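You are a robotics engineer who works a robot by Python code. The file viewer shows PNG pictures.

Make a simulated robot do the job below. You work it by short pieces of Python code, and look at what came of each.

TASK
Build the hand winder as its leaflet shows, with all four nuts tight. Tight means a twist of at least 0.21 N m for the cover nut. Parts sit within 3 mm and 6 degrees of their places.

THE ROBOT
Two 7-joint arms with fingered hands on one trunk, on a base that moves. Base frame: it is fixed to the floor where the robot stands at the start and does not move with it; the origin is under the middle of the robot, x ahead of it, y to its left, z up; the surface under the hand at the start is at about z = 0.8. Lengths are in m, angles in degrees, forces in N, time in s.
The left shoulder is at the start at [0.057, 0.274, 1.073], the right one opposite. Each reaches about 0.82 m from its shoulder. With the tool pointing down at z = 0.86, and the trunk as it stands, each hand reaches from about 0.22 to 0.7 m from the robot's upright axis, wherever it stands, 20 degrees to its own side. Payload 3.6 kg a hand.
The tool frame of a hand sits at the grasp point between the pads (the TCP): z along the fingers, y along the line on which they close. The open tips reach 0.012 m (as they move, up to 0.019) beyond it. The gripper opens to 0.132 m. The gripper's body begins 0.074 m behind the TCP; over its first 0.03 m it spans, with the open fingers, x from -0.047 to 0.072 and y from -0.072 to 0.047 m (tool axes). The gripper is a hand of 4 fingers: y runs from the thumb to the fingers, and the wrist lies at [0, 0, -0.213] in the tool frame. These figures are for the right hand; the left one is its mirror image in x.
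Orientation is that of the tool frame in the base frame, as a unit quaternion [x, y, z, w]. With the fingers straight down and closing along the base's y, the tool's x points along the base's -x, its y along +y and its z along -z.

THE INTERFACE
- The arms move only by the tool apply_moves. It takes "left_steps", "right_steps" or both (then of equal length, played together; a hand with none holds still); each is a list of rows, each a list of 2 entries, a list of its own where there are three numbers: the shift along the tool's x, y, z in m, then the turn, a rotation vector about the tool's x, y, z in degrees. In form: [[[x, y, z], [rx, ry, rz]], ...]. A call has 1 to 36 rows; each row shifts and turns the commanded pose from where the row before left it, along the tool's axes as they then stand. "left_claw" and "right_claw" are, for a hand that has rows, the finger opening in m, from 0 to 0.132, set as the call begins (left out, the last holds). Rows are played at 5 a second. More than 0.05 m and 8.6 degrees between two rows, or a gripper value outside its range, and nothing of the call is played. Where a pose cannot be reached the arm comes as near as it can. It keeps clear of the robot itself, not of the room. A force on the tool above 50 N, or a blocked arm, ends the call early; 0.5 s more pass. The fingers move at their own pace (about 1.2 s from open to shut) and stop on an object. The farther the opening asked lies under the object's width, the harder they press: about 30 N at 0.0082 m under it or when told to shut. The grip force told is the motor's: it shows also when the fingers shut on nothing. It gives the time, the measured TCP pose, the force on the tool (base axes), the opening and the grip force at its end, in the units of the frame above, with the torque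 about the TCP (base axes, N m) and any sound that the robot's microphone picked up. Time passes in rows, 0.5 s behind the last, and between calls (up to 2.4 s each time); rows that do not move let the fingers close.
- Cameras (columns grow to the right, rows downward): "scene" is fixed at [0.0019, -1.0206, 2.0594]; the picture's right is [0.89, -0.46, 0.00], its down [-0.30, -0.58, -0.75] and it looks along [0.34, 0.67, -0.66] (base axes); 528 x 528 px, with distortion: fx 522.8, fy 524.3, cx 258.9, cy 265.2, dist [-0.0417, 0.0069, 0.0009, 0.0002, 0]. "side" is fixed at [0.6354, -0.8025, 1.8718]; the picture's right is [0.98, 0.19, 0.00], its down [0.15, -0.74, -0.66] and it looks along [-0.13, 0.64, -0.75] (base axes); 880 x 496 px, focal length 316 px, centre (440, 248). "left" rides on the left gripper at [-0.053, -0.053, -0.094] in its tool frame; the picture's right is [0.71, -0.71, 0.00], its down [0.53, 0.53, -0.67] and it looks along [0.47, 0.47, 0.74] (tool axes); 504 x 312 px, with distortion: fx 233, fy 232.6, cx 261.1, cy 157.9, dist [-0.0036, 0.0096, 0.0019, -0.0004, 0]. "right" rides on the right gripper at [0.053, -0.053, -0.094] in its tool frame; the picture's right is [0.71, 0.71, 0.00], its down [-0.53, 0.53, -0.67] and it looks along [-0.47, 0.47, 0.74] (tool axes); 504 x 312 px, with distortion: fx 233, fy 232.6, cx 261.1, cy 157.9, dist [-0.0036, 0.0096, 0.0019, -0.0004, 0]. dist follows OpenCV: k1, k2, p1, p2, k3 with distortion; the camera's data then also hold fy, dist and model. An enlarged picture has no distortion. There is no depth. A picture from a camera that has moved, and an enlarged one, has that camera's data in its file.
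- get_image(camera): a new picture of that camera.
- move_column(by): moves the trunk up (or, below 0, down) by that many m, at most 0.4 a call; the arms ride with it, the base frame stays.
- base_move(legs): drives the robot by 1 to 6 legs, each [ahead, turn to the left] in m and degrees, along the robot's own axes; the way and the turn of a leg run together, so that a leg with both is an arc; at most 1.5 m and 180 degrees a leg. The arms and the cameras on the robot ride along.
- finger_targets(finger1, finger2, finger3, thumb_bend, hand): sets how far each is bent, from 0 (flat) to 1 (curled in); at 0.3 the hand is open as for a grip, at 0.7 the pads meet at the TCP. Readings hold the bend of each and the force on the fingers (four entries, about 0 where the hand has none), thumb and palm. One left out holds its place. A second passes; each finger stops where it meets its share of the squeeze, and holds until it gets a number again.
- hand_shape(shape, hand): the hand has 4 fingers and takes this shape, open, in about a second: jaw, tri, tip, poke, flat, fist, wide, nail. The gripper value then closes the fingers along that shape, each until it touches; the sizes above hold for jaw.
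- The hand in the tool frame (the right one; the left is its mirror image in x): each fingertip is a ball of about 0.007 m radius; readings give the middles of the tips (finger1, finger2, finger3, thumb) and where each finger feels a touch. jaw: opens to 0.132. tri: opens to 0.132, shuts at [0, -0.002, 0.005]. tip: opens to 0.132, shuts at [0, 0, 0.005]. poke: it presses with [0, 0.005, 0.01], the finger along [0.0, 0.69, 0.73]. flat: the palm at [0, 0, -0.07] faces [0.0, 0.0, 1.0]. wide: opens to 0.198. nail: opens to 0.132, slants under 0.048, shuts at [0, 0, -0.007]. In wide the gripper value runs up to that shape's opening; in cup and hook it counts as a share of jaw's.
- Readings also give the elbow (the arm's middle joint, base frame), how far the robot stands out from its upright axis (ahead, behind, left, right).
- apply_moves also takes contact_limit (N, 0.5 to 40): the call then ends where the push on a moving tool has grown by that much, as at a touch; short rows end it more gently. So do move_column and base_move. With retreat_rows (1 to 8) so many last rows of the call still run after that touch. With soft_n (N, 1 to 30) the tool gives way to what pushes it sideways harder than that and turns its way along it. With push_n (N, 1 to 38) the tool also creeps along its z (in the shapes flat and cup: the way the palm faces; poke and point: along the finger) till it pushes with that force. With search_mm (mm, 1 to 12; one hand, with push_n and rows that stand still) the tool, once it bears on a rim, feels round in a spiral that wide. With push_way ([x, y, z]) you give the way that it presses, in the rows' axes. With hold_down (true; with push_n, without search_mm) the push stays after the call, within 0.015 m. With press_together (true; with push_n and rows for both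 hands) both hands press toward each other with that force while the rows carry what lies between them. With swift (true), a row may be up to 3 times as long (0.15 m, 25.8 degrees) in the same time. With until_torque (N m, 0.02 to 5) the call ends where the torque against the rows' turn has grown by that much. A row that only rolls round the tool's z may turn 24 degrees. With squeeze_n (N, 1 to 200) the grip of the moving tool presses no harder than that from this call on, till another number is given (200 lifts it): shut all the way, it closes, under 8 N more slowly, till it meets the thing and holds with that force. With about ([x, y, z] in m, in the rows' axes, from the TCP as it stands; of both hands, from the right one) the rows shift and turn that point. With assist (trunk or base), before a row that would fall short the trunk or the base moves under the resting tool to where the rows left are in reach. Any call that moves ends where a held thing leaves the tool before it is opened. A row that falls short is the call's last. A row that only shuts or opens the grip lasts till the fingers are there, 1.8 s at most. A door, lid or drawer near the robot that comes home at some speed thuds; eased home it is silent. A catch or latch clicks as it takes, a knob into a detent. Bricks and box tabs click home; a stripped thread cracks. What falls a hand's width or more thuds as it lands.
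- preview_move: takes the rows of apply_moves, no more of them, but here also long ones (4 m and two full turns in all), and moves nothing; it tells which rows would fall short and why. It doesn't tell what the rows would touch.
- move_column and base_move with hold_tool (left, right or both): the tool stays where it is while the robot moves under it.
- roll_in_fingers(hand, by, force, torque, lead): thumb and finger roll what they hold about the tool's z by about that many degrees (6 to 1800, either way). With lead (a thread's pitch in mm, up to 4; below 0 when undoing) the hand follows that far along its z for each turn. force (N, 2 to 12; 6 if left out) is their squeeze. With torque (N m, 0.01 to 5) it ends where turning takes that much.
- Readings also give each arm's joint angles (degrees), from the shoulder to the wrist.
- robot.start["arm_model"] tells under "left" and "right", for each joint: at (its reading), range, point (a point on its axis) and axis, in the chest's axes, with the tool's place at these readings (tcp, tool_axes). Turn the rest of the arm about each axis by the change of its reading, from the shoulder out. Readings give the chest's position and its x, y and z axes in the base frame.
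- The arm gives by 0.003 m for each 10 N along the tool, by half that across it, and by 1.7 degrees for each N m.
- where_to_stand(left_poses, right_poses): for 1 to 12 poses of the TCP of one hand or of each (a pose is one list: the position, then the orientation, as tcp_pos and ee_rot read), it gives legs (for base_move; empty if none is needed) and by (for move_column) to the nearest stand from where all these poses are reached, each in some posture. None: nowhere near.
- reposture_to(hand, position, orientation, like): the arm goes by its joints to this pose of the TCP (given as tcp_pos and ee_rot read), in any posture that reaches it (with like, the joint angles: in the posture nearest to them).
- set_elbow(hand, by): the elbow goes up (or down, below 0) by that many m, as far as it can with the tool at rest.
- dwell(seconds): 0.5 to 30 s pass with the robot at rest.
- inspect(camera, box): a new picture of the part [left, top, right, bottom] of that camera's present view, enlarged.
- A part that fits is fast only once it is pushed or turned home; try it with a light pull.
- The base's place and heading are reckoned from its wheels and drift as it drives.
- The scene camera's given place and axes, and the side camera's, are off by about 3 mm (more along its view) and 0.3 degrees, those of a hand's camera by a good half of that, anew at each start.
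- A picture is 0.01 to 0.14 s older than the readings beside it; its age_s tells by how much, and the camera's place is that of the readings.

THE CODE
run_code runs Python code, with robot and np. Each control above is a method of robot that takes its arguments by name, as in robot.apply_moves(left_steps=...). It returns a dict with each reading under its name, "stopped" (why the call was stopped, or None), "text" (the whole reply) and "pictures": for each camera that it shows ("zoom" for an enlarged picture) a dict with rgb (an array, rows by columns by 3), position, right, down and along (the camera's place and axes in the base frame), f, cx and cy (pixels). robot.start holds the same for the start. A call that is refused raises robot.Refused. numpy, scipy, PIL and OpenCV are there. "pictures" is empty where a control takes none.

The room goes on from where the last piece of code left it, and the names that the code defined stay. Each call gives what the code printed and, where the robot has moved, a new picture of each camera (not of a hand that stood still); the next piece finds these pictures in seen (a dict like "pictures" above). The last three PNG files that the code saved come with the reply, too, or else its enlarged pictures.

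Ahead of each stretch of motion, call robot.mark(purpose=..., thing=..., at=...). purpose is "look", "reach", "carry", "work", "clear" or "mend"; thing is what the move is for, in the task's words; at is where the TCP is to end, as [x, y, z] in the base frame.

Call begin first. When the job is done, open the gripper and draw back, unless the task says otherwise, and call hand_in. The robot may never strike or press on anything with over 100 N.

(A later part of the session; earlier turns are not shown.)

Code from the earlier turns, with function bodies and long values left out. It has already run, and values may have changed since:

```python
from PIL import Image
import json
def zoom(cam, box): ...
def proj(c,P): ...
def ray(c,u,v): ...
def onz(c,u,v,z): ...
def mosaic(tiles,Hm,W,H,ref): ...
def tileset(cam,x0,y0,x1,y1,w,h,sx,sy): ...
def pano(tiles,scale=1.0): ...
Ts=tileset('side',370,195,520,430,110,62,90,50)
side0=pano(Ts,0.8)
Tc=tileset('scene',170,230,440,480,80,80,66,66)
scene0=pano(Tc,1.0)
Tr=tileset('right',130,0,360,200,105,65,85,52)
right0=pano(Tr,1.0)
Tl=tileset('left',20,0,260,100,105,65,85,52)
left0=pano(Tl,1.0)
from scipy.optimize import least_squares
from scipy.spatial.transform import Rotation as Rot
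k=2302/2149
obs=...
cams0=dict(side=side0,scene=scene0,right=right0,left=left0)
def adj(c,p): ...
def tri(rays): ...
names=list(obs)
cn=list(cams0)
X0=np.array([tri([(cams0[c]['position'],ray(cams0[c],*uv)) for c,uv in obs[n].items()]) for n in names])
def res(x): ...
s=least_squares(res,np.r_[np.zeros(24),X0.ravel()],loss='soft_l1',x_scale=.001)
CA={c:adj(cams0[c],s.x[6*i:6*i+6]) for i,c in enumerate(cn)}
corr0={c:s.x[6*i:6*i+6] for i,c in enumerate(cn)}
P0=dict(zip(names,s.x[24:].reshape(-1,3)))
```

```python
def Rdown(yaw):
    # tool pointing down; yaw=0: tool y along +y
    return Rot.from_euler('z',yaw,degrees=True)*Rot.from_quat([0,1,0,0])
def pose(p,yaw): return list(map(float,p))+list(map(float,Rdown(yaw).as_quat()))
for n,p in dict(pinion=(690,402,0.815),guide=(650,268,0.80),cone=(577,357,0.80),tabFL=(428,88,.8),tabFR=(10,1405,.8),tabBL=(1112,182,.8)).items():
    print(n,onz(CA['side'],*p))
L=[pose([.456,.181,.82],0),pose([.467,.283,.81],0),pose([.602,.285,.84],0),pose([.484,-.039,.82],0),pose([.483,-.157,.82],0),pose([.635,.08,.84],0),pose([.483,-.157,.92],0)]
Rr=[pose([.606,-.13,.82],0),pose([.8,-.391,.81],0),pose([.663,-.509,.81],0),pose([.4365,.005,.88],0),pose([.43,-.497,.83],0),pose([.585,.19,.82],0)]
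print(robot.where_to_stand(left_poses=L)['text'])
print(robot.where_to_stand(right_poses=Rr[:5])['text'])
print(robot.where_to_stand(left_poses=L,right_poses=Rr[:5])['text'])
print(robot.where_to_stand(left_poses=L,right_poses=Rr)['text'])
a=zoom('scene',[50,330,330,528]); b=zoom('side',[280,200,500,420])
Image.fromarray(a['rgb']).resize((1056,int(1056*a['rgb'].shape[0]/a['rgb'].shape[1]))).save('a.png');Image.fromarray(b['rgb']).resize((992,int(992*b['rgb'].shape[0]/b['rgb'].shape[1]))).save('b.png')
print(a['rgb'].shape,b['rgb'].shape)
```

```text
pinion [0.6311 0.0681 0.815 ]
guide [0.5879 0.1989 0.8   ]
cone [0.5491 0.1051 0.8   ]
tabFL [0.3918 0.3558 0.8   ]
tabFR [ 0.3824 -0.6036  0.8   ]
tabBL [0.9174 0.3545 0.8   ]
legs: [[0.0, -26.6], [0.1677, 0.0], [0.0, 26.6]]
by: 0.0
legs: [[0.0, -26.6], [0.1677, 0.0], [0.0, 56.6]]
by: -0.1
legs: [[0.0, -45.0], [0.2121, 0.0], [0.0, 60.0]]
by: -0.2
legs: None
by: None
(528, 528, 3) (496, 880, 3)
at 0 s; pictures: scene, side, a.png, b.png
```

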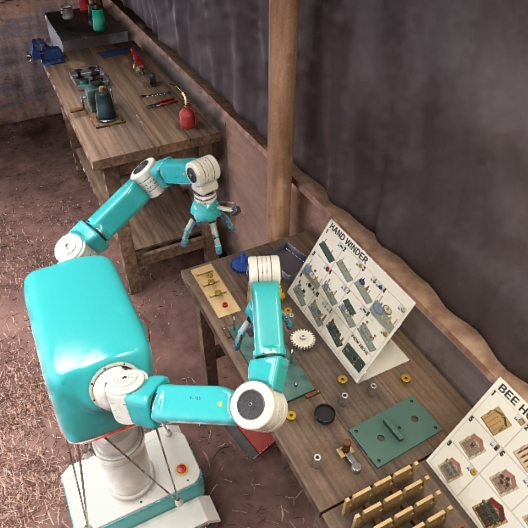

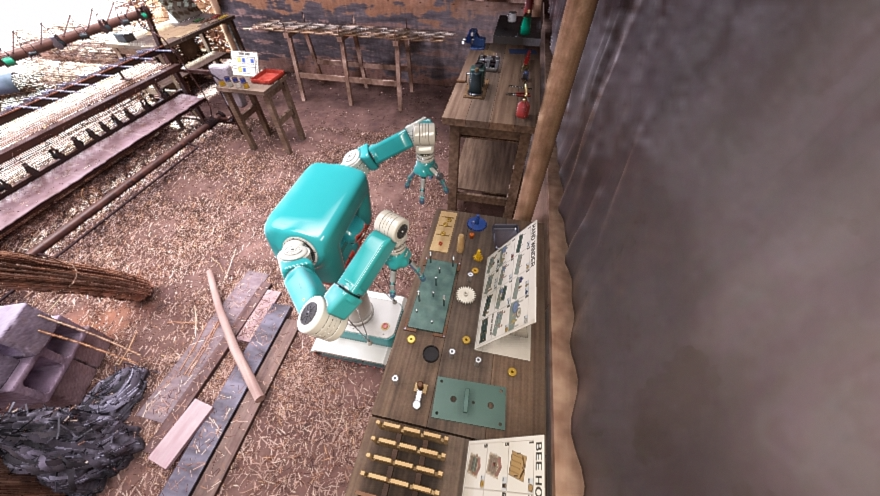

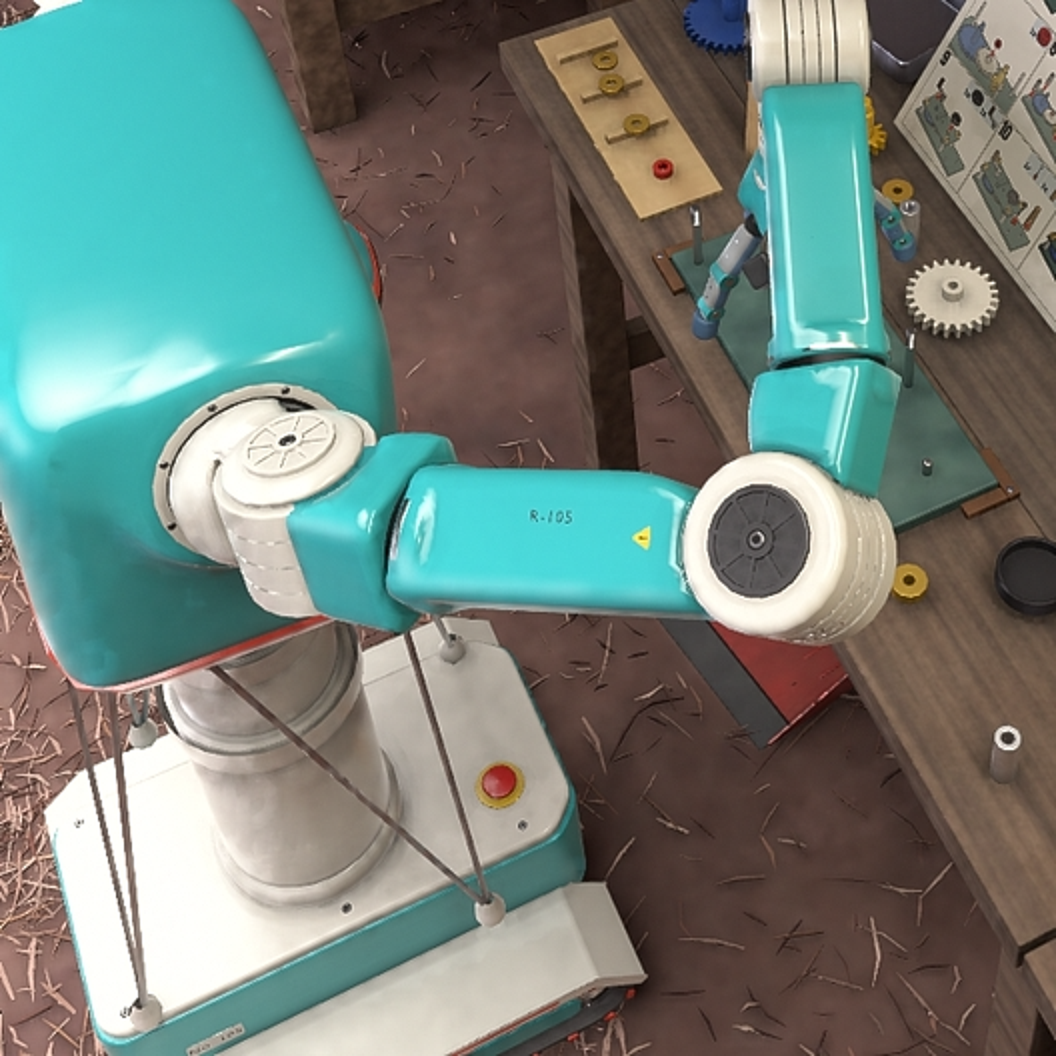

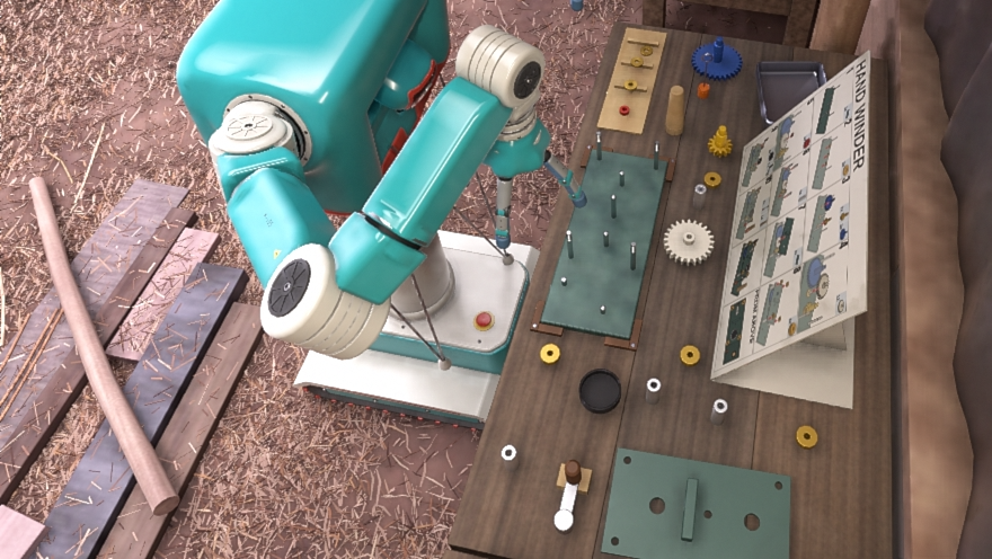

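```python
ca=adj(a,corr0['scene']); cb=adj(b,corr0['side'])
print('toolbox corner',onz(CA['scene'],507*k,1424*k,0.0),onz(CA['scene'],555*k,1385*k,0.1),onz(CA['scene'],345*k,1210*k,0.0))
print('base corner',onz(ca,645/2,985/2,0.12),onz(ca,645/2,985/2,0.2))
def T2(ca_uv,cb_uv): 
    return tri([(ca['position'],ray(ca,ca_uv[0]/2,ca_uv[1]/2)),(cb['position'],ray(cb,cb_uv[0]*880/992,cb_uv[1]*880/992))])
print('estop',T2((499,780),(484,319)))
print('strut ball',T2((489,909),(444,365)),T2((452,650),(508,259)))
print('right leg, top',onz(ca,1020/2,1000/2,0.7))
for n,(u,v) in dict(l1=(575,215),l2=(620,450)).items():
    for zz in (0.2,0.4,0.6,0.75): print(n,zz,onz(ca,u/2,v/2,zz))
c=zoom('side',[330,190,440,330]); Image.fromarray(c['rgb']).save('a.png')
c2=zoom('left',[250,0,504,200]); Image.fromarray(c2['rgb']).resize((1008,624)).save('b.png')
AM=robot.start['arm_model']
def fk(hand,q,full=False):
    m=AM[hand]; R=np.eye(3);t=np.zeros(3);pts=[]
    for i in range(7):
        ax=np.array(m['axis'][i],float);ax/=np.linalg.norm(ax);p=np.array(m['point'][i])
        pts.append(R@p+t)
        Ri=Rot.from_rotvec(ax*np.radians(q[i]-m['at'][i])).as_matrix()
        t=t+R@(p-Ri@p);R=R@Ri
    P=R@np.array(m['tcp'])+t; A=R@np.array(m['tool_axes']).T
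    return (P,A,pts) if full else (P,A)
for h in('left','right'):
    P,A,pts=fk(h,robot.start[h+'_joint angles'],True)
    Cx=np.array(robot.start['chest axes']).T
    print(h,Cx@P+robot.start['chest position'],[ (Cx@p+robot.start['chest position']).round(3) for p in pts])
```

```text
toolbox corner [ 0.4736 -0.0211  0.    ] [ 0.4907 -0.0596  0.1   ] [0.4426 0.1782 0.    ]
base corner [ 0.2387 -0.2454  0.12  ] [ 0.2289 -0.2774  0.2   ]
estop [ 0.1752 -0.0499  0.2411]
strut ball [ 0.1227 -0.1655  0.2382] [0.1824 0.1096 0.2359]
right leg, top [ 0.3887 -0.6006  0.7   ]
l1 0.2 [0.541  0.6536 0.2   ]
l1 0.4 [0.4829 0.4736 0.4   ]
l1 0.6 [0.4249 0.2935 0.6   ]
l1 0.75 [0.3814 0.1585 0.75  ]
l2 0.2 [0.4463 0.2858 0.2   ]
l2 0.4 [0.3984 0.1454 0.4   ]
l2 0.6 [0.3506 0.0049 0.6   ]
l2 0.75 [ 0.3147 -0.1004  0.75  ]
left [0.4079 0.0951 1.1376] [array([0.037, 0.215, 1.048]), array([0.057, 0.274, 1.073]), array([0.138, 0.302, 1.113]), array([0.328, 0.339, 1.216]), array([0.371, 0.268, 1.267]), array([0.407, 0.095, 1.35 ]), array([0.408, 0.095, 1.295])]
right [ 0.4009 -0.2591  1.0775] [array([ 0.037, -0.215,  1.048]), array([ 0.059, -0.276,  1.067]), array([ 0.119, -0.344,  1.09 ]), array([ 0.276, -0.484,  1.157]), array([ 0.331, -0.422,  1.207]), array([ 0.401, -0.259,  1.29 ]), array([ 0.401, -0.259,  1.235])]
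at 0 s; pictures: a.png, b.png
```

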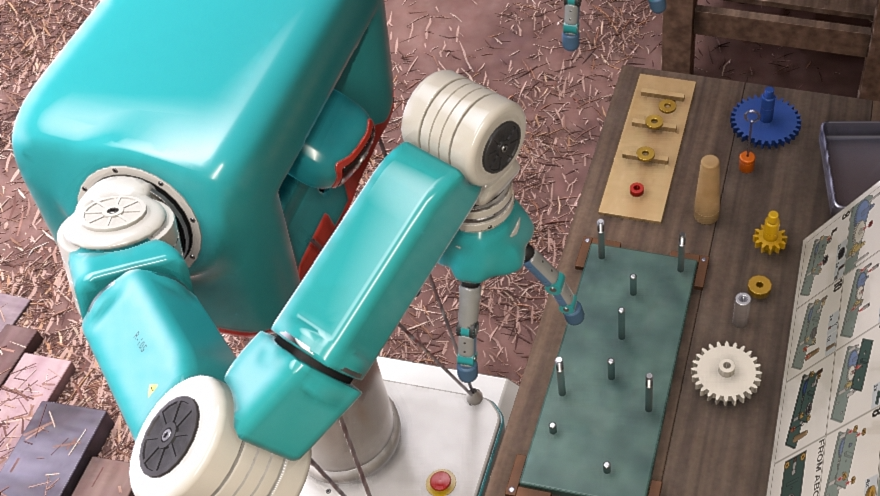

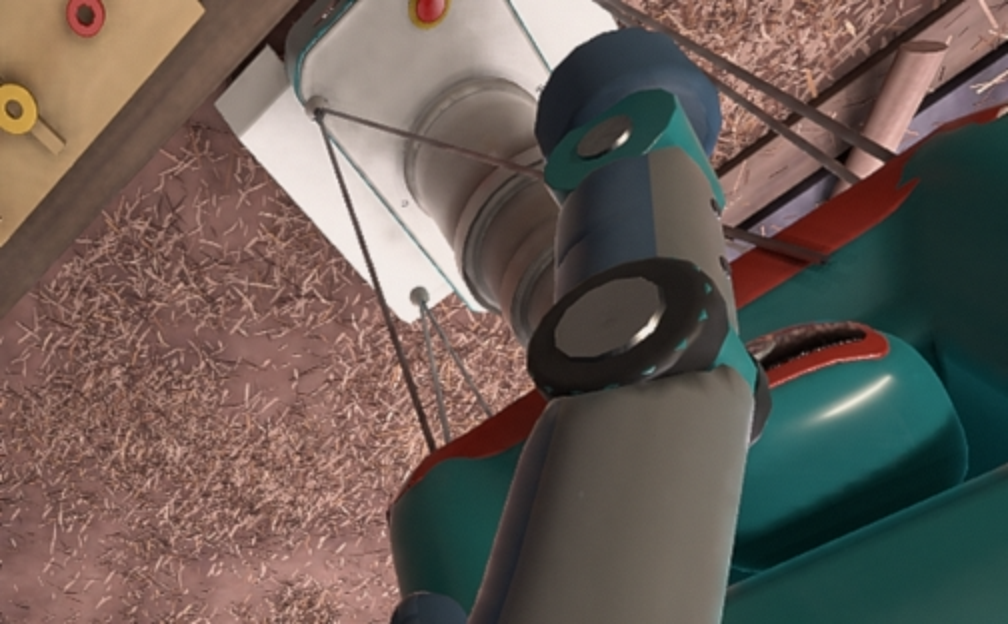

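```python
def ws(l=None,r=None):
    kw={}
    if l: kw['left_poses']=[pose(p[:3],p[3]) for p in l]
    if r: kw['right_poses']=[pose(p[:3],p[3]) for p in r]
    o=robot.where_to_stand(**kw)
    if o.get('legs') is None: return None
    x=y=h=0
    for d,t in o['legs']:
        x+=d*np.cos(np.radians(h+t/2));y+=d*np.sin(np.radians(h+t/2));h+=t
    return np.round([x,y,h,o['by']],3)
print('nut4',ws(r=[[.8,-.391,.81,0]]))
print('cover',ws(r=[[.663,-.509,.81,0],[.483,-.08,.9,0]]))
print('nut4+cover',ws(r=[[.8,-.391,.81,0],[.663,-.509,.81,0],[.483,-.08,.9,0],[.434,-.188,.88,0],[.531,-.188,.88,0]]))
print('all',ws(l=[[.456,.181,.82,0],[.602,.285,.84,0],[.483,-.157,.9,0],[.4365,.005,.9,0]],r=[[.8,-.391,.81,0],[.663,-.509,.81,0],[.483,-.08,.9,0],[.434,-.188,.88,0],[.531,-.188,.88,0]]))
for p in [[.456,.181,.82,0],[.602,.285,.84,0],[.484,-.039,.82,0],[.484,-.039,.88,0],[.483,-.102,.82,0],[.483,-.157,.82,0],[.483,-.157,.9,0],[.631,.068,.84,0],[.436,-.235,.82,0],[.5,-.269,.86,0]]:
    print('L',p,ws(l=[p]))
for p in [[.456,.181,.82,0],[.484,-.039,.82,0],[.484,-.039,.92,0],[.4365,.005,.9,0],[.631,.068,.84,0],[.606,-.13,.83,0],[.588,.199,.82,0],[.549,.105,.86,0]]:
    print('R',p,ws(r=[p]))
```

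```text
nut4 [ 0.225  0.    15.     0.   ]
cover [ 0.15  -0.075  0.     0.   ]
nut4+cover [ 0.15  -0.075 15.    -0.1  ]
all [ 0.15 -0.15 15.   -0.1 ]
L [0.456, 0.181, 0.82, 0] [0. 0. 0. 0.]
L [0.602, 0.285, 0.84, 0] [0.075 0.    0.    0.   ]
L [0.484, -0.039, 0.82, 0] [0.075 0.    0.    0.   ]
L [0.484, -0.039, 0.88, 0] [0.075 0.    0.    0.   ]
L [0.483, -0.102, 0.82, 0] [ 0.075 -0.075  0.     0.   ]
L [0.483, -0.157, 0.82, 0] [ 0.15  -0.075  0.     0.   ]
L [0.483, -0.157, 0.9, 0] [ 0.15  -0.075  0.     0.   ]
L [0.631, 0.068, 0.84, 0] [0.15 0.   0.   0.  ]
L [0.436, -0.235, 0.82, 0] [ 0.075 -0.15   0.     0.   ]
L [0.5, -0.269, 0.86, 0] [ 0.225 -0.15   0.     0.   ]
R [0.456, 0.181, 0.82, 0] [0.15  0.075 0.    0.   ]
R [0.484, -0.039, 0.82, 0] [ 0.   0.   0.  -0.1]
R [0.484, -0.039, 0.92, 0] [0.075 0.    0.    0.   ]
R [0.4365, 0.005, 0.9, 0] [ 0.   0.   0.  -0.1]
R [0.631, 0.068, 0.84, 0] [0.15 0.15 0.   0.  ]
R [0.606, -0.13, 0.83, 0] [0.075 0.075 0.    0.   ]
R [0.588, 0.199, 0.82, 0] [0.15  0.225 0.    0.   ]
R [0.549, 0.105, 0.86, 0] [0.075 0.15  0.    0.   ]
at 0 s; pictures: scene, side
```

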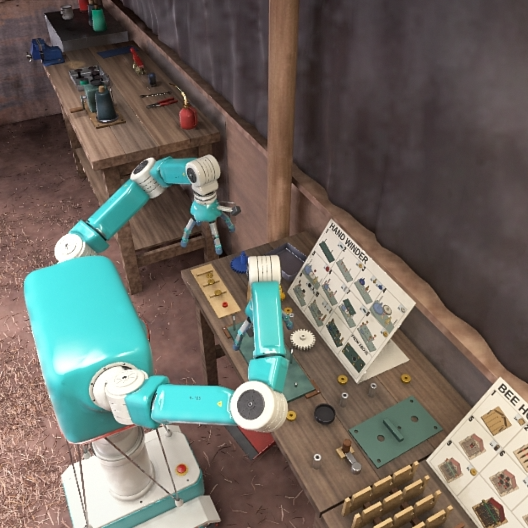

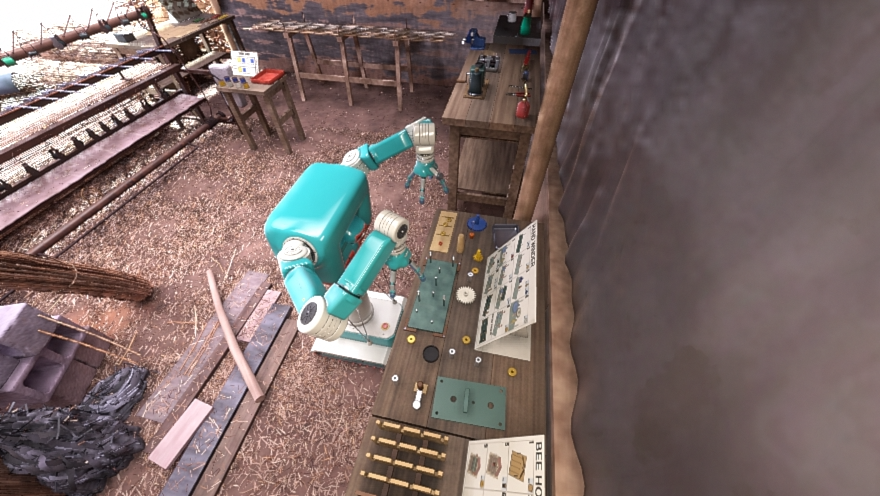

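```python
Cx0=np.array(robot.start['chest axes']).T; Cp0=np.array(robot.start['chest position'])
def ik(hand,p,R,Cp,Cx,q0=None):
    m=AM[hand]; lo,hi=np.array(m['range']).T
    pc=Cx.T@(np.array(p)-Cp); Rc=Cx.T@R
    q0=np.clip(np.array(m['at'] if q0 is None else q0,float),lo+1,hi-1)
    mid=(lo+hi)/2
    def f(q):
        P,A=fk(hand,q)
        return np.r_[(P-pc)*1000,Rot.from_matrix(A@Rc.T).as_rotvec()*300,0.3*((q-mid)/((hi-lo)/2))**3]
    s=least_squares(f,q0,bounds=(lo,hi),max_nfev=60)
    return s.x,np.linalg.norm(s.fun[:6])
def stand(x,y,h,dz=0):
    Rz=Rot.from_euler('z',h,degrees=True).as_matrix()
    return Rz@(Cp0-[0.002,0,0])+[x,y,dz],Rz@Cx0
tl={'w1':[.456,.181,.82],'w3':[.467,.283,.81],'blue':[.602,.285,.84],'A1':[.484,-.039,.82],'A3':[.483,-.157,.82],'A3h':[.483,-.157,.92],'pin':[.631,.068,.83],'nut1':[.628,0,.81],'S1':[.4365,.005,.89],'S2':[.5325,.005,.89],'P1':[.436,-.235,.82],'P2':[.50,-.269,.86]}
tr={'white':[.606,-.13,.82],'A2':[.483,-.102,.9],'nut4':[.8,-.391,.81],'sp3':[.684,-.386,.83],'sp4':[.43,-.497,.83],'nut3':[.4426,-.3457,.81],'cover':[.663,-.509,.81],'S3':[.434,-.188,.89],'S2':[.5325,.005,.89],'S1':[.4365,.005,.89],'A1':[.484,-.039,.9],'guide':[.588,.199,.82],'cone':[.549,.105,.86]}
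for st in [(0.14,0,0),(0.14,-0.07,0),(0.15,-0.08,10)]:
    Cp,Cx=stand(*st); print(st)
    for h,T in(('left',tl),('right',tr)):
        for n,p in T.items():
            q,e=ik(h,p,Rdown(0).as_matrix(),Cp,Cx)
            print('  ',h,n,q.round(0),round(e,1))
```

```text
(0.14, 0, 0)
   left w1 [ 83.  60. -78. 136. -94.  82.   4.] 0.0
   left w3 [ 79.  81. -82. 137. -94.  75. -16.] 0.0
   left blue [ 80.  68. -73. 107. -87.  84. -35.] 0.0
   left A1 [108.  20. -93. 101. -80.  69.  10.] 0.0
   left A3 [112.  -2. -91.  72. -73.  72.   2.] 0.0
   left A3h [123.   3. -87.  71. -61.  77.  -2.] 0.0
   left pin [101.  34. -93.  85. -77.  73. -21.] 0.0
   left nut1 [101.  21. -93.  74. -77.  73. -20.] 0.0
   left S1 [115.  30. -87. 117. -74.  71.  16.] 0.0
   left S2 [110.  31. -88. 100. -73.  76.  -2.] 0.0
   left P1 [117. -19. -89.  52. -68.  74.  -0.] 0.0
   left P2 [121. -23. -90.  31. -60.  79. -16.] 23.6
   right white [ 91.  45. -84.  99. -87.  79. 161.] 0.0
   right A2 [ 139.   42. -122.  123.  -54.   47.  167.] 0.0
   right nut4 [ 85.  32. -65.  11. -96.  86.  85.] 10.4
   right sp3 [ 74.  65. -66.  79. -90.  87. 119.] 0.0
   right sp4 [ 26. 121. -45. 126. -75.  57. 111.] 0.0
   right nut3 [ 47.  92. -51. 140. -94.  79. 151.] 0.0
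   right cover [ 65.  74. -62.  71. -89.  84. 101.] 0.0
   right S3 [ 142.   57. -130.  140.  -67.   44.  172.] 0.0
   right S2 [ 130.   25. -112.   98.  -51.   56.  166.] 0.0
   right S1 [ 154.   17. -124.  115.  -25.   35.  160.] 0.0
   right A1 [ 142.   30. -121.  114.  -43.   45.  165.] 0.0
   right guide [108. -23. -90.  15. -69.  82. 148.] 11.2
   right cone [ 126.    6. -109.   72.  -47.   62.  164.] 0.0
(0.14, -0.07, 0)
   left w1 [ 86.  76. -86. 140. -93.  74.  -8.] 0.0
   left w3 [ 63.  93. -68. 135. -92.  75. -32.] 0.0
   left blue [ 76.  77. -71. 105. -86.  83. -46.] 0.0
   left A1 [104.  32. -93. 113. -84.  69.  10.] 0.0
   left A3 [109.  11. -92.  91. -77.  69.   8.] 0.0
   left A3h [121.  17. -87.  90. -65.  75.   3.] 0.0
   left pin [ 86.  44. -75.  93. -90.  86. -24.] 0.0
   left nut1 [ 98.  33. -92.  86. -81.  73. -20.] 0.0
   left S1 [ 99.  42. -75. 128. -81.  84.  17.] 0.0
   left S2 [106.  43. -87. 110. -76.  77.  -4.] 0.0
   left P1 [114.  -3. -90.  78. -73.  70.  10.] 0.0
   left P2 [117. -10. -89.  53. -65.  77.  -8.] 0.0
   right white [ 99.  34. -90.  90. -81.  74. 165.] 0.0
   right A2 [ 143.   28. -121.  113.  -42.   44.  165.] 0.0
   right nut4 [ 87.  26. -66.  11. -97.  86.  92.] 3.0
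   right sp3 [ 78.  60. -70.  82. -89.  86. 129.] 0.0
   right sp4 [ 13. 113. -22. 134. -82.  65. 130.] 0.0
   right nut3 [ 61.  78. -61. 142. -97.  85. 168.] 0.0
   right cover [ 66.  71. -60.  80. -92.  86. 113.] 0.0
   right S3 [ 152.   36. -133.  133.  -45.   31.  164.] 0.0
   right S2 [ 132.   13. -111.   83.  -43.   58.  164.] 0.0
   right S1 [ 152.    8. -118.  101.  -23.   42.  162.] 0.0
   right A1 [ 143.   19. -118.  102.  -36.   47.  164.] 0.0
   right guide [111. -23. -90.  22. -69.  76. 154.] 58.4
   right cone [ 121.   -8. -102.   48.  -52.   74.  161.] 0.0
(0.15, -0.08, 10)
   left w1 [ 85.  64. -81. 131. -92.  78. -15.] 0.0
   left w3 [ 76.  80. -78. 127. -92.  76. -36.] 0.0
   left blue [ 81.  62. -72.  94. -88.  86. -51.] 0.0
   left A1 [105.  23. -91. 106. -83.  71.   2.] 0.0
   left A3 [112.   3. -91.  84. -75.  70.  -0.] 0.0
   left A3h [123.   8. -86.  84. -63.  75.  -4.] 0.0
   left pin [101.  32. -93.  82. -76.  74. -33.] 0.0
   left nut1 [102.  21. -93.  74. -77.  73. -29.] 0.0
   left S1 [114.  36. -88. 122. -74.  71.   6.] 0.0
   left S2 [110.  33. -89. 102. -73.  75. -12.] 0.0
   left P1 [118. -11. -89.  73. -71.  70.   3.] 0.0
   left P2 [122. -20. -88.  42. -62.  79. -17.] 0.0
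   right white [ 115.   43. -115.  105.  -69.   54.  171.] 0.0
   right A2 [ 153.   28. -134.  123.  -29.   34.  161.] 0.0
   right nut4 [ 76.  59. -70.  59. -89.  85. 116.] 0.0
   right sp3 [ 64.  76. -58.  99. -90.  88. 137.] 0.0
   right sp4 [  9. 144. -45. 144. -70.  30. 119.] 0.0
   right nut3 [  19.   61.  -12.  144. -100.  115.  165.] 31.1
   right cover [ 59.  92. -66.  96. -84.  76. 119.] 0.0
   right S3 [ 163.   32. -145.  143.  -27.   20.  155.] 0.0
   right S2 [ 139.   19. -122.   95.  -35.   49.  167.] 0.0
   right S1 [ 157.   10. -126.  109.  -13.   36.  161.] 0.0
   right A1 [ 151.   21. -128.  112.  -24.   38.  162.] 0.0
   right guide [107. -23. -88.  11. -72.  82. 154.] 27.6
   right cone [ 126.    3. -113.   66.  -42.   63.  168.] 0.0
at 0 s; pictures: none, as the robot has not moved
```

```python
ST={}
def upd(r):
    for kk,v in r.items():
        if kk not in('pictures','text'): ST[kk]=v
    return r
upd(robot.start)
def cur(h): return np.array(ST[h+'_tcp_pos'],float),Rot.from_quat(ST[h+'_ee_rot'])
def yawof(R):
    y=R.as_matrix()[:,1]; return np.degrees(np.arctan2(-y[0],y[1]))
def tiltof(R):
    z=R.as_matrix()[:,2]; return np.degrees(z[:2])
def show(r,h):
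    p,R=cur(h)
    print(h,'t',ST['clock'],'stop',r.get('stopped'),'p',p,'yaw %.1f'%yawof(R),'tilt',tiltof(R).round(2),'F',ST[h+'_ft_force'],'M',ST[h+'_moment'],'w',ST[h+'_width'],'gf',ST[h+'_finger_force'])
    print('   tips',ST[h+'_fingertips'],'ff',ST[h+'_finger forces'],'q',ST[h+'_joint angles'],'chest',ST['chest position'])
def heightof(c,base_uv,top_uv,z0=0.8):
    B=onz(c,*base_uv,z0); return B,tri([(B,np.array([0,0,1.])),(c['position'],ray(c,*top_uv))])
print(heightof(CA['side'],(577,357),(584,258)),heightof(CA['side'],(650,268),(659,168)),heightof(CA['side'],(650,268),(651,250)),heightof(CA['side'],(691,410),(699,355)))
robot.mark(purpose='reach',thing='hand winder parts on the bench',at=[0.53,0.096,1.136])
r=upd(robot.base_move(legs=[[0.12,0]]))
print(r['text'])
```

```text
(array([0.5491, 0.1051, 0.8   ]), array([0.5489, 0.1051, 0.9009])) (array([0.5879, 0.1989, 0.8   ]), array([0.5871, 0.1988, 0.9008])) (array([0.5879, 0.1989, 0.8   ]), array([0.5876, 0.1988, 0.8189])) (array([0.6325, 0.0736, 0.8   ]), array([0.6325, 0.0736, 0.8579]))
clock: 1.8
left_tcp_pos: [0.529, 0.0946, 1.1362]
left_ee_rot: [0.001, 1.0, 0.0, 0.0]
left_ft_force: [0.2, 1.0, -0.7]
left_moment: [0.02, 0.01, 0.02]
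left_width: 0.132
left_finger_force: 0.0
left_shape: jaw
left_bend: [0.3, 0.3, 0.3, 0.3]
left_finger forces: [0.2, 0.0, 0.1, 0.0, 0.0, 0.0]
left_fingertips: [[-0.0726, 0.0, 0.0048], [-0.0004, 0.0724, 0.0046], [0.0726, -0.0002, 0.0045], [0.0005, -0.0731, 0.0051]]
left_joint angles: [114.6, 42.3, -56.2, 85.3, -64.7, 115.2, -12.2]
left_elbow: [0.4513, 0.3391, 1.2168]
right_tcp_pos: [0.522, -0.2603, 1.0748]
right_ee_rot: [0.001, 1.0, 0.0, -0.001]
right_ft_force: [-0.1, -0.4, -0.2]
right_moment: [-0.02, -0.01, 0.0]
right_width: 0.1317
right_finger_force: 0.1
right_shape: jaw
right_bend: [0.3, 0.3, 0.3, 0.3]
right_finger forces: [0.0, 0.1, 0.1, 0.0, 0.0, 0.0]
right_fingertips: [[0.0724, 0.0, 0.0047], [-0.0007, 0.0723, 0.0051], [-0.0719, -0.0002, 0.0047], [0.0001, -0.0729, 0.0057]]
right_joint angles: [95.5, 68.4, -48.1, 105.8, -66.0, 115.2, 156.7]
right_elbow: [0.3942, -0.4851, 1.1553]
trunk travel left (down, up): [-0.325, 0.351]
robot x, y, heading: [0.1215, -0.0016, -0.0]
stands out: [0.49, 0.261, 0.41, 0.555]
chest position: [0.138, 0.0001, 1.0473]
chest axes: [[0.9969, -0.0013, -0.0792], [0.0013, 1.0, 0.0], [0.0792, -0.0001, 0.9969]]
at 2 s; pictures: scene, right, left, side
```

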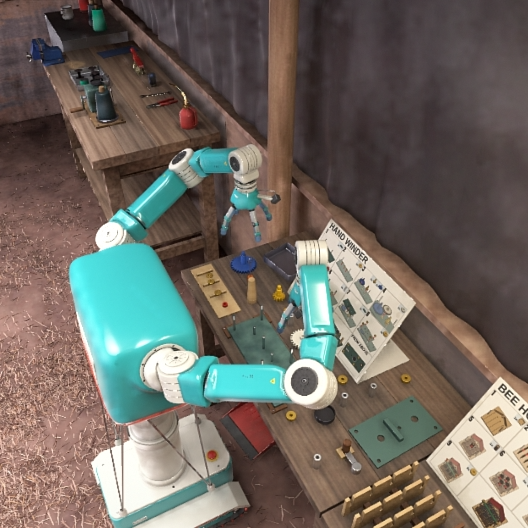

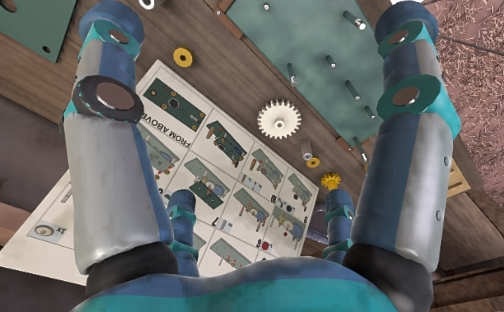

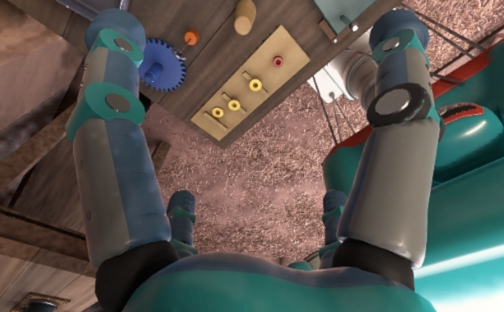

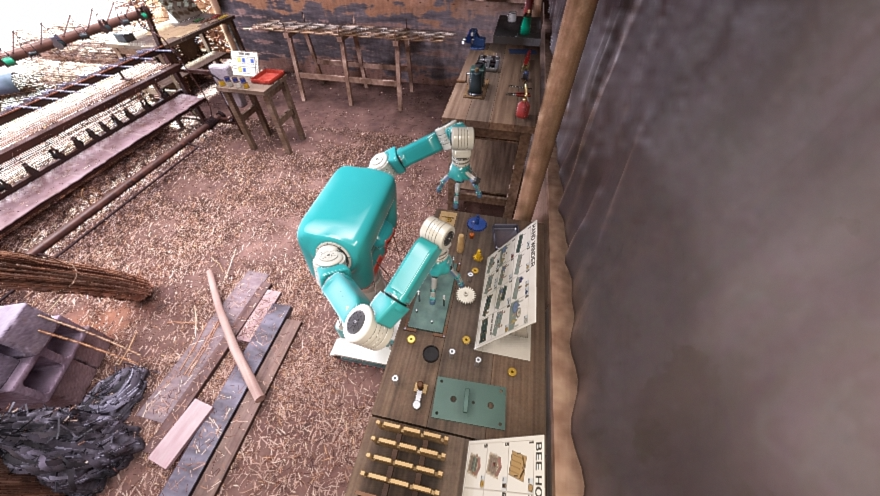

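```python
for h in('left','right'):
    c=seen[h]; p,R=cur(h)
    print(h,c['position'],R.inv().apply(c['position']-p),c['right'],c['down'],c['along'])
    for i in range(2):
        g=robot.get_image(camera=h); c=g['pictures'][h]; print('  ',c['position'],c['along'],[kk for kk in g])
Tr=tileset('right',130,0,360,200,84,52,70,42); right1=pano(Tr)
Image.fromarray(right1['rgb']).save('right1.png')
Tl=tileset('left',130,0,360,120,84,52,70,42); left1=pano(Tl)
Image.fromarray(left1['rgb']).save('left1.png')
Tc=tileset('scene',190,240,310,350,80,80,66,66); scene1=pano(Tc)
Image.fromarray(scene1['rgb']).save('scene1.png')
print(right1['rgb'].shape,left1['rgb'].shape,scene1['rgb'].shape)
```

```text
left [0.5819 0.0418 1.2283] [-0.053  -0.0527 -0.0921] [-0.7083 -0.7059  0.0027] [-0.5237  0.528   0.6686] [-0.4735  0.4721 -0.7436]
   [0.5819 0.0418 1.2283] [-0.4735  0.4721 -0.7436] ['stopped', 'text', 'taken', 'pictures']
   [0.5819 0.0418 1.2283] [-0.4735  0.4721 -0.7436] ['stopped', 'text', 'taken', 'pictures']
right [ 0.4684 -0.3127  1.1672] [ 0.0537 -0.0525 -0.0923] [-0.7071  0.7072  0.0005] [0.527  0.5265 0.6671] [ 0.4716  0.4719 -0.7449]
   [ 0.4684 -0.3127  1.1672] [ 0.4716  0.4719 -0.7449] ['stopped', 'text', 'taken', 'pictures']
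   [ 0.4684 -0.3127  1.1672] [ 0.4716  0.4719 -0.7449] ['stopped', 'text', 'taken', 'pictures']
(1319, 1759, 3) (817, 1759, 3) (962, 964, 3)
at 2 s; pictures: right1.png, left1.png, scene1.png
```

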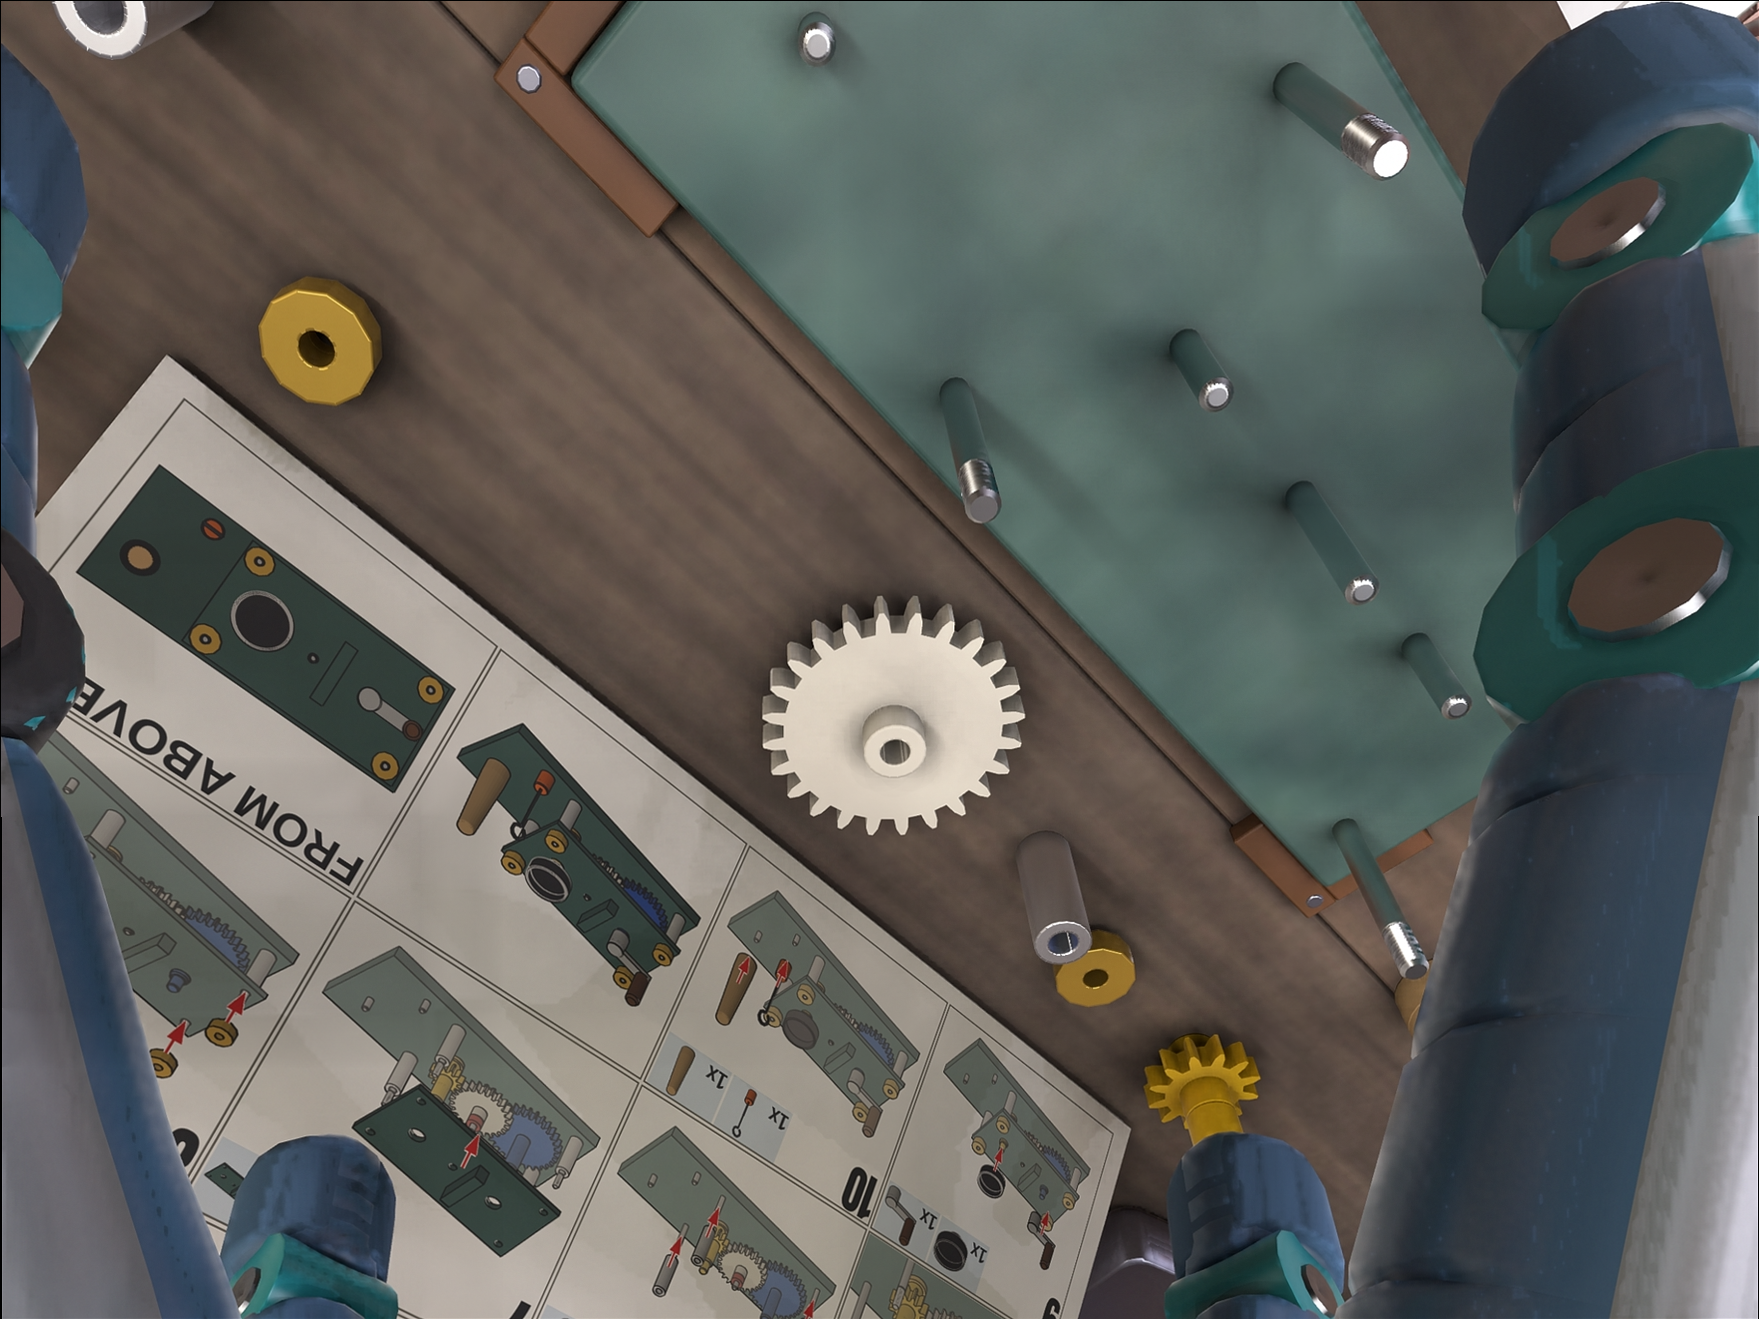

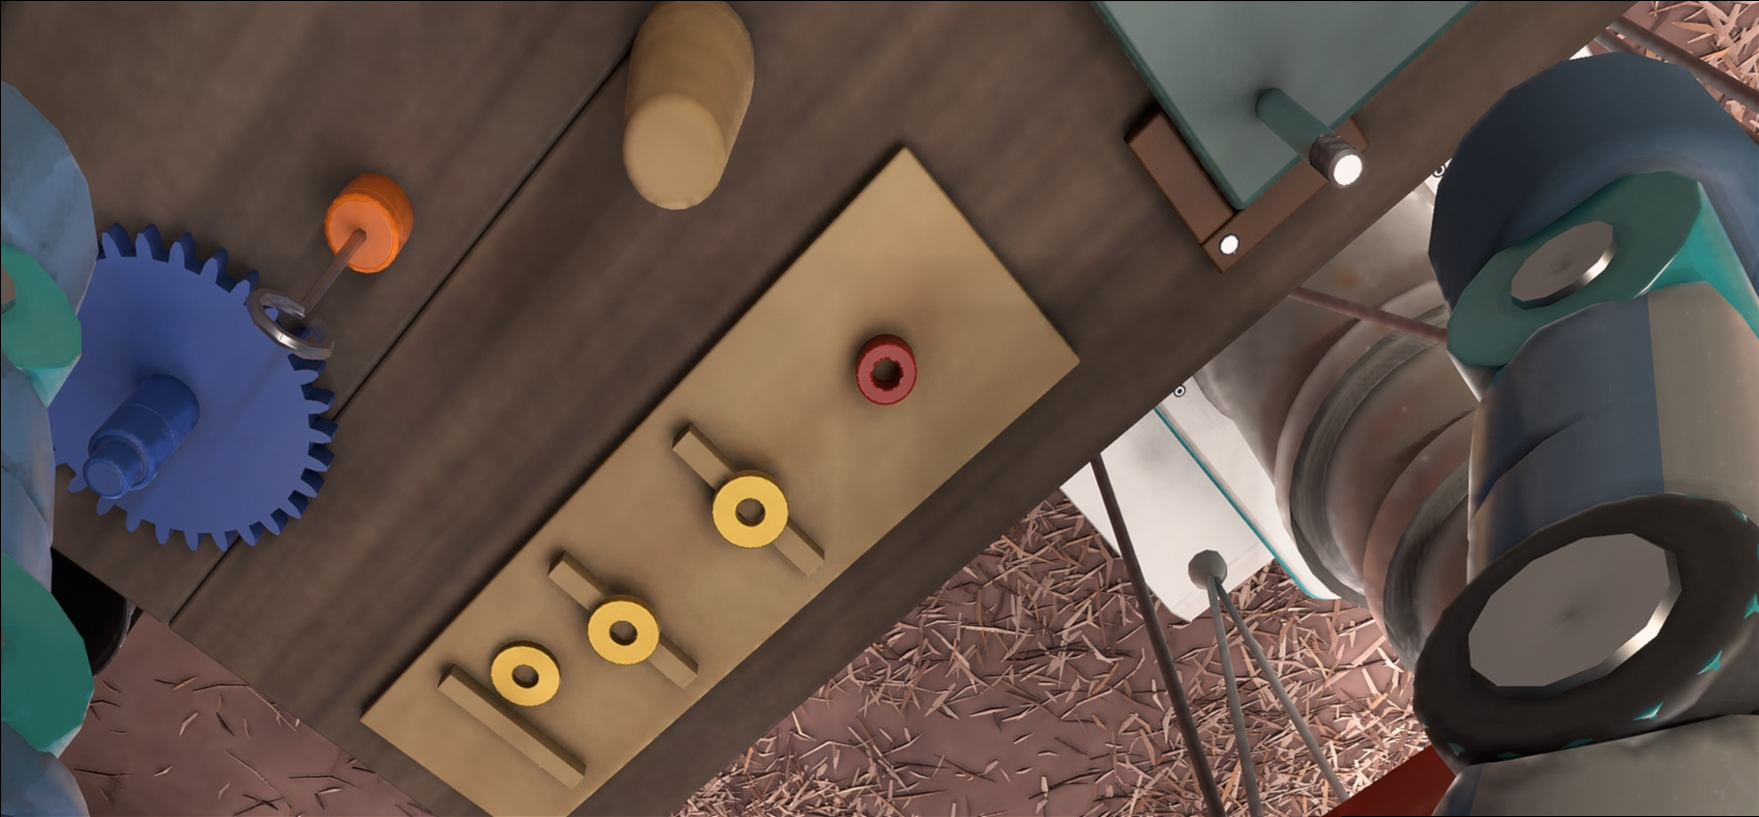

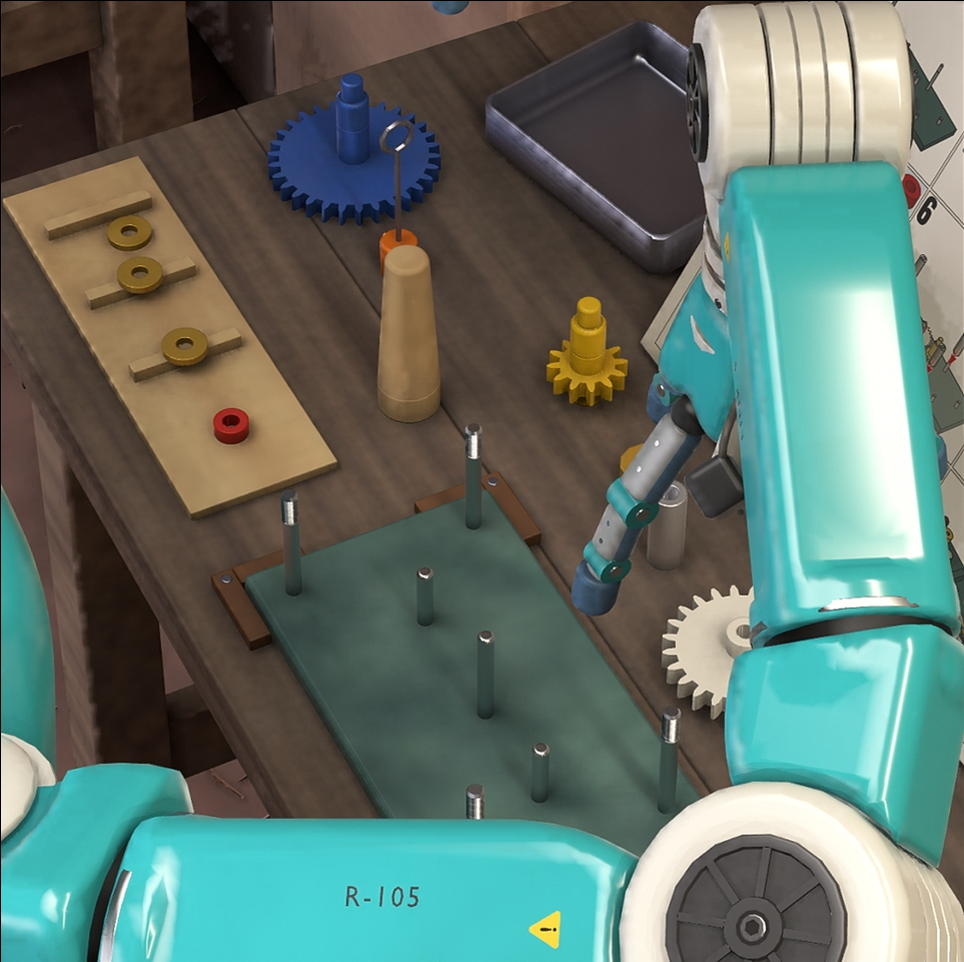

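```python
import time
VIEWS={}  # name -> (kind, cam dict)
OBS={}    # point -> {view:(u,v)}
def addview(name,kind,c): VIEWS[name]=(kind,c)
def addobs(view,d):
    for n,uv in d.items(): OBS.setdefault(n,{})[view]=np.array(uv,float)
for c in cams0: addview(c+'0',c,cams0[c])
for n,o in obs.items():
    for c,uv in o.items():
        if n in('bd3','lf_br','lf_bl') : continue
        addobs(c+'0',{n:uv})
addview('right1','right',right1);addview('left1','left',left1);addview('scene1','scene',scene1)
addobs('right1',dict(P2=(817,45),j4=(528,78),S3=(1390,158),A3=(1217,396),A2=(1362,591),A1=(1457,708),S4=(984,508),S2=(1414,970),j2=(1315,901),white=(894,751),sp1=(1063,943),nut1=(1096,977),nut2=(316,348),sp2=(101,12)))
addobs('left1',dict(S1=(1347,170),j1=(1229,244),collar=(886,373),w1=(749,512),w2=(623,633),w3=(524,677),blue=(106,476),bd1=(536,838),bd2=(1079,358),cone=(674,155),guide=(360,234)))
del OBS['bd1']['left1']
addobs('scene1',dict(S1=(289,496),S2=(473,428),A1=(425,572),A2=(486,635),A3=(541,748),S4=(671,713),S3=(475,790),j1=(226,579),j2=(492,481),collar=(231,420),w1=(185,344),w2=(140,272),w3=(129,231),blue=(351,80),pinion=(589,304),cone=(406,261),guide=(398,240)))
addobs('side0',dict(pinion=(699,355),cone=(584,258),guide=(651,250)))
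PT={};VC={};BIAS={}
def camR(c): return np.stack([c['right'],c['down'],c['along']],1)
def orth(M):
    U,_,Vt=np.linalg.svd(M);return U@Vt
def adj2(c,b,n):
    R0=orth(camR(c)); d=dict(c)
    R=Rot.from_rotvec(n[3:]).as_matrix()@R0@Rot.from_rotvec(b[3:]).as_matrix()
    d['position']=c['position']+R0@b[:3]+n[:3]
    d['right'],d['down'],d['along']=R.T
    return d
from scipy.sparse import lil_matrix
def BA(verbose=True):
    kinds=['side','scene','left','right']
    hv=[v for v in VIEWS if VIEWS[v][0] in('left','right')]
    pts=[n for n in OBS if len(OBS[n])>=2]
    x0=[np.concatenate([BIAS.get(kk,np.zeros(6)) for kk in kinds]),np.zeros(6*len(hv))]
    for n in pts:
        x0.append(PT[n] if n in PT else tri([(VIEWS[v][1]['position'],ray(VIEWS[v][1],*uv)) for v,uv in OBS[n].items()]))
    x0=np.concatenate(x0); o=24+6*len(hv)
    byv={v:[(i,OBS[n][v]) for i,n in enumerate(pts) if v in OBS[n]] for v in VIEWS}
    def cams(x):
        return {v:adj2(c,x[6*kinds.index(kd):][:6],x[24+6*hv.index(v):][:6] if v in hv else np.zeros(6)) for v,(kd,c) in VIEWS.items()}
    def res(x):
        r=[]
        for i,kd in enumerate(kinds):
            s=1 if i<2 else .55
            r+=[x[6*i:6*i+3]/(.003*s),x[6*i+3:6*i+6]/np.radians(.3*s)]
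        N=x[24:o].reshape(-1,6); r+=[(N/np.r_[[.0005]*3,[np.radians(.1)]*3]).ravel()]
        C=cams(x);X=x[o:].reshape(-1,3)
        for v,l in byv.items():
            if l:
                e=(proj(C[v],X[[i for i,_ in l]])-np.array([uv for _,uv in l])).ravel()/C[v].get('sig',1.0)
                r.append(np.sign(e)*np.sqrt(8*(np.sqrt(1+e*e/4)-1)))
        return np.concatenate(r)
    s=least_squares(res,x0,x_scale=.001,max_nfev=15)
    VC.update(cams(s.x))
    for i,kd in enumerate(kinds): BIAS[kd]=s.x[6*i:6*i+6]
    for n,P in zip(pts,s.x[o:].reshape(-1,3)): PT[n]=P
    if verbose:
        for kd in kinds: print(kd,(BIAS[kd][:3]*1e3).round(1),np.degrees(BIAS[kd][3:]).round(2))
        for i,v in enumerate(hv): print(v,(s.x[24+6*i:][:3]*1e3).round(1),np.degrees(s.x[24+6*i+3:][:3]).round(2))
    bad=[(n,v,(proj(VC[v],PT[n])-uv).round(1)) for n in pts for v,uv in OBS[n].items() if np.abs(proj(VC[v],PT[n])-uv).max()>2.5*VC[v].get('sig',1.0)]
    print('bad',bad)
t=time.time();BA();print(time.time()-t)
for n in ['S1','S2','S3','S4','A1','A2','A3','P1','P2','w1','w2','w3','collar','blue','pinion','cone','guide','white','sp1','nut1','bd1','bd2']: print(n,PT[n])
```

```text
side [ 0.8 -0.9 -3.7] [-0.28 -0.04 -0.11]
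scene [-1.4 -0.4  3.3] [-0.24 -0.17 -0.06]
left [ 0.1 -0.4 -1.2] [-0.11  0.2  -0.05]
right [ 1.  -1.   0.5] [-0.14  0.07  0.15]
right0 [-0.1  0.4 -0.5] [0.01 0.05 0.02]
left0 [-0.1 -0.1 -0.2] [-0.02  0.08  0.06]
right1 [ 0.  -0.3  0.4] [ 0.07 -0.05 -0.04]
left1 [ 0.2 -0.   0.2] [ 0.02 -0.02 -0.  ]
bad []
1.9697682857513428
S1 [0.4349 0.0064 0.8773]
S2 [0.5315 0.0057 0.8769]
S3 [ 0.433  -0.1873  0.8774]
S4 [ 0.5298 -0.1877  0.8764]
A1 [ 0.4828 -0.039   0.8443]
A2 [ 0.4822 -0.1022  0.8642]
A3 [ 0.4817 -0.1566  0.8442]
P1 [ 0.4346 -0.2347  0.8246]
P2 [ 0.5006 -0.2684  0.8237]
w1 [0.4548 0.1815 0.8156]
w2 [0.4552 0.2414 0.8157]
w3 [0.4658 0.2824 0.8074]
collar [0.4547 0.1237 0.8114]
blue [0.5998 0.283  0.8608]
pinion [0.6309 0.0716 0.8601]
cone [0.5465 0.1083 0.8957]
guide [0.5855 0.198  0.8195]
white [ 0.605  -0.1292  0.8305]
sp1 [ 0.6106 -0.0459  0.8433]
nut1 [0.6264 0.0014 0.812 ]
bd1 [0.4162 0.3411 0.8037]
bd2 [0.4146 0.0818 0.803 ]
at 2 s; pictures: none, as the robot has not moved
```

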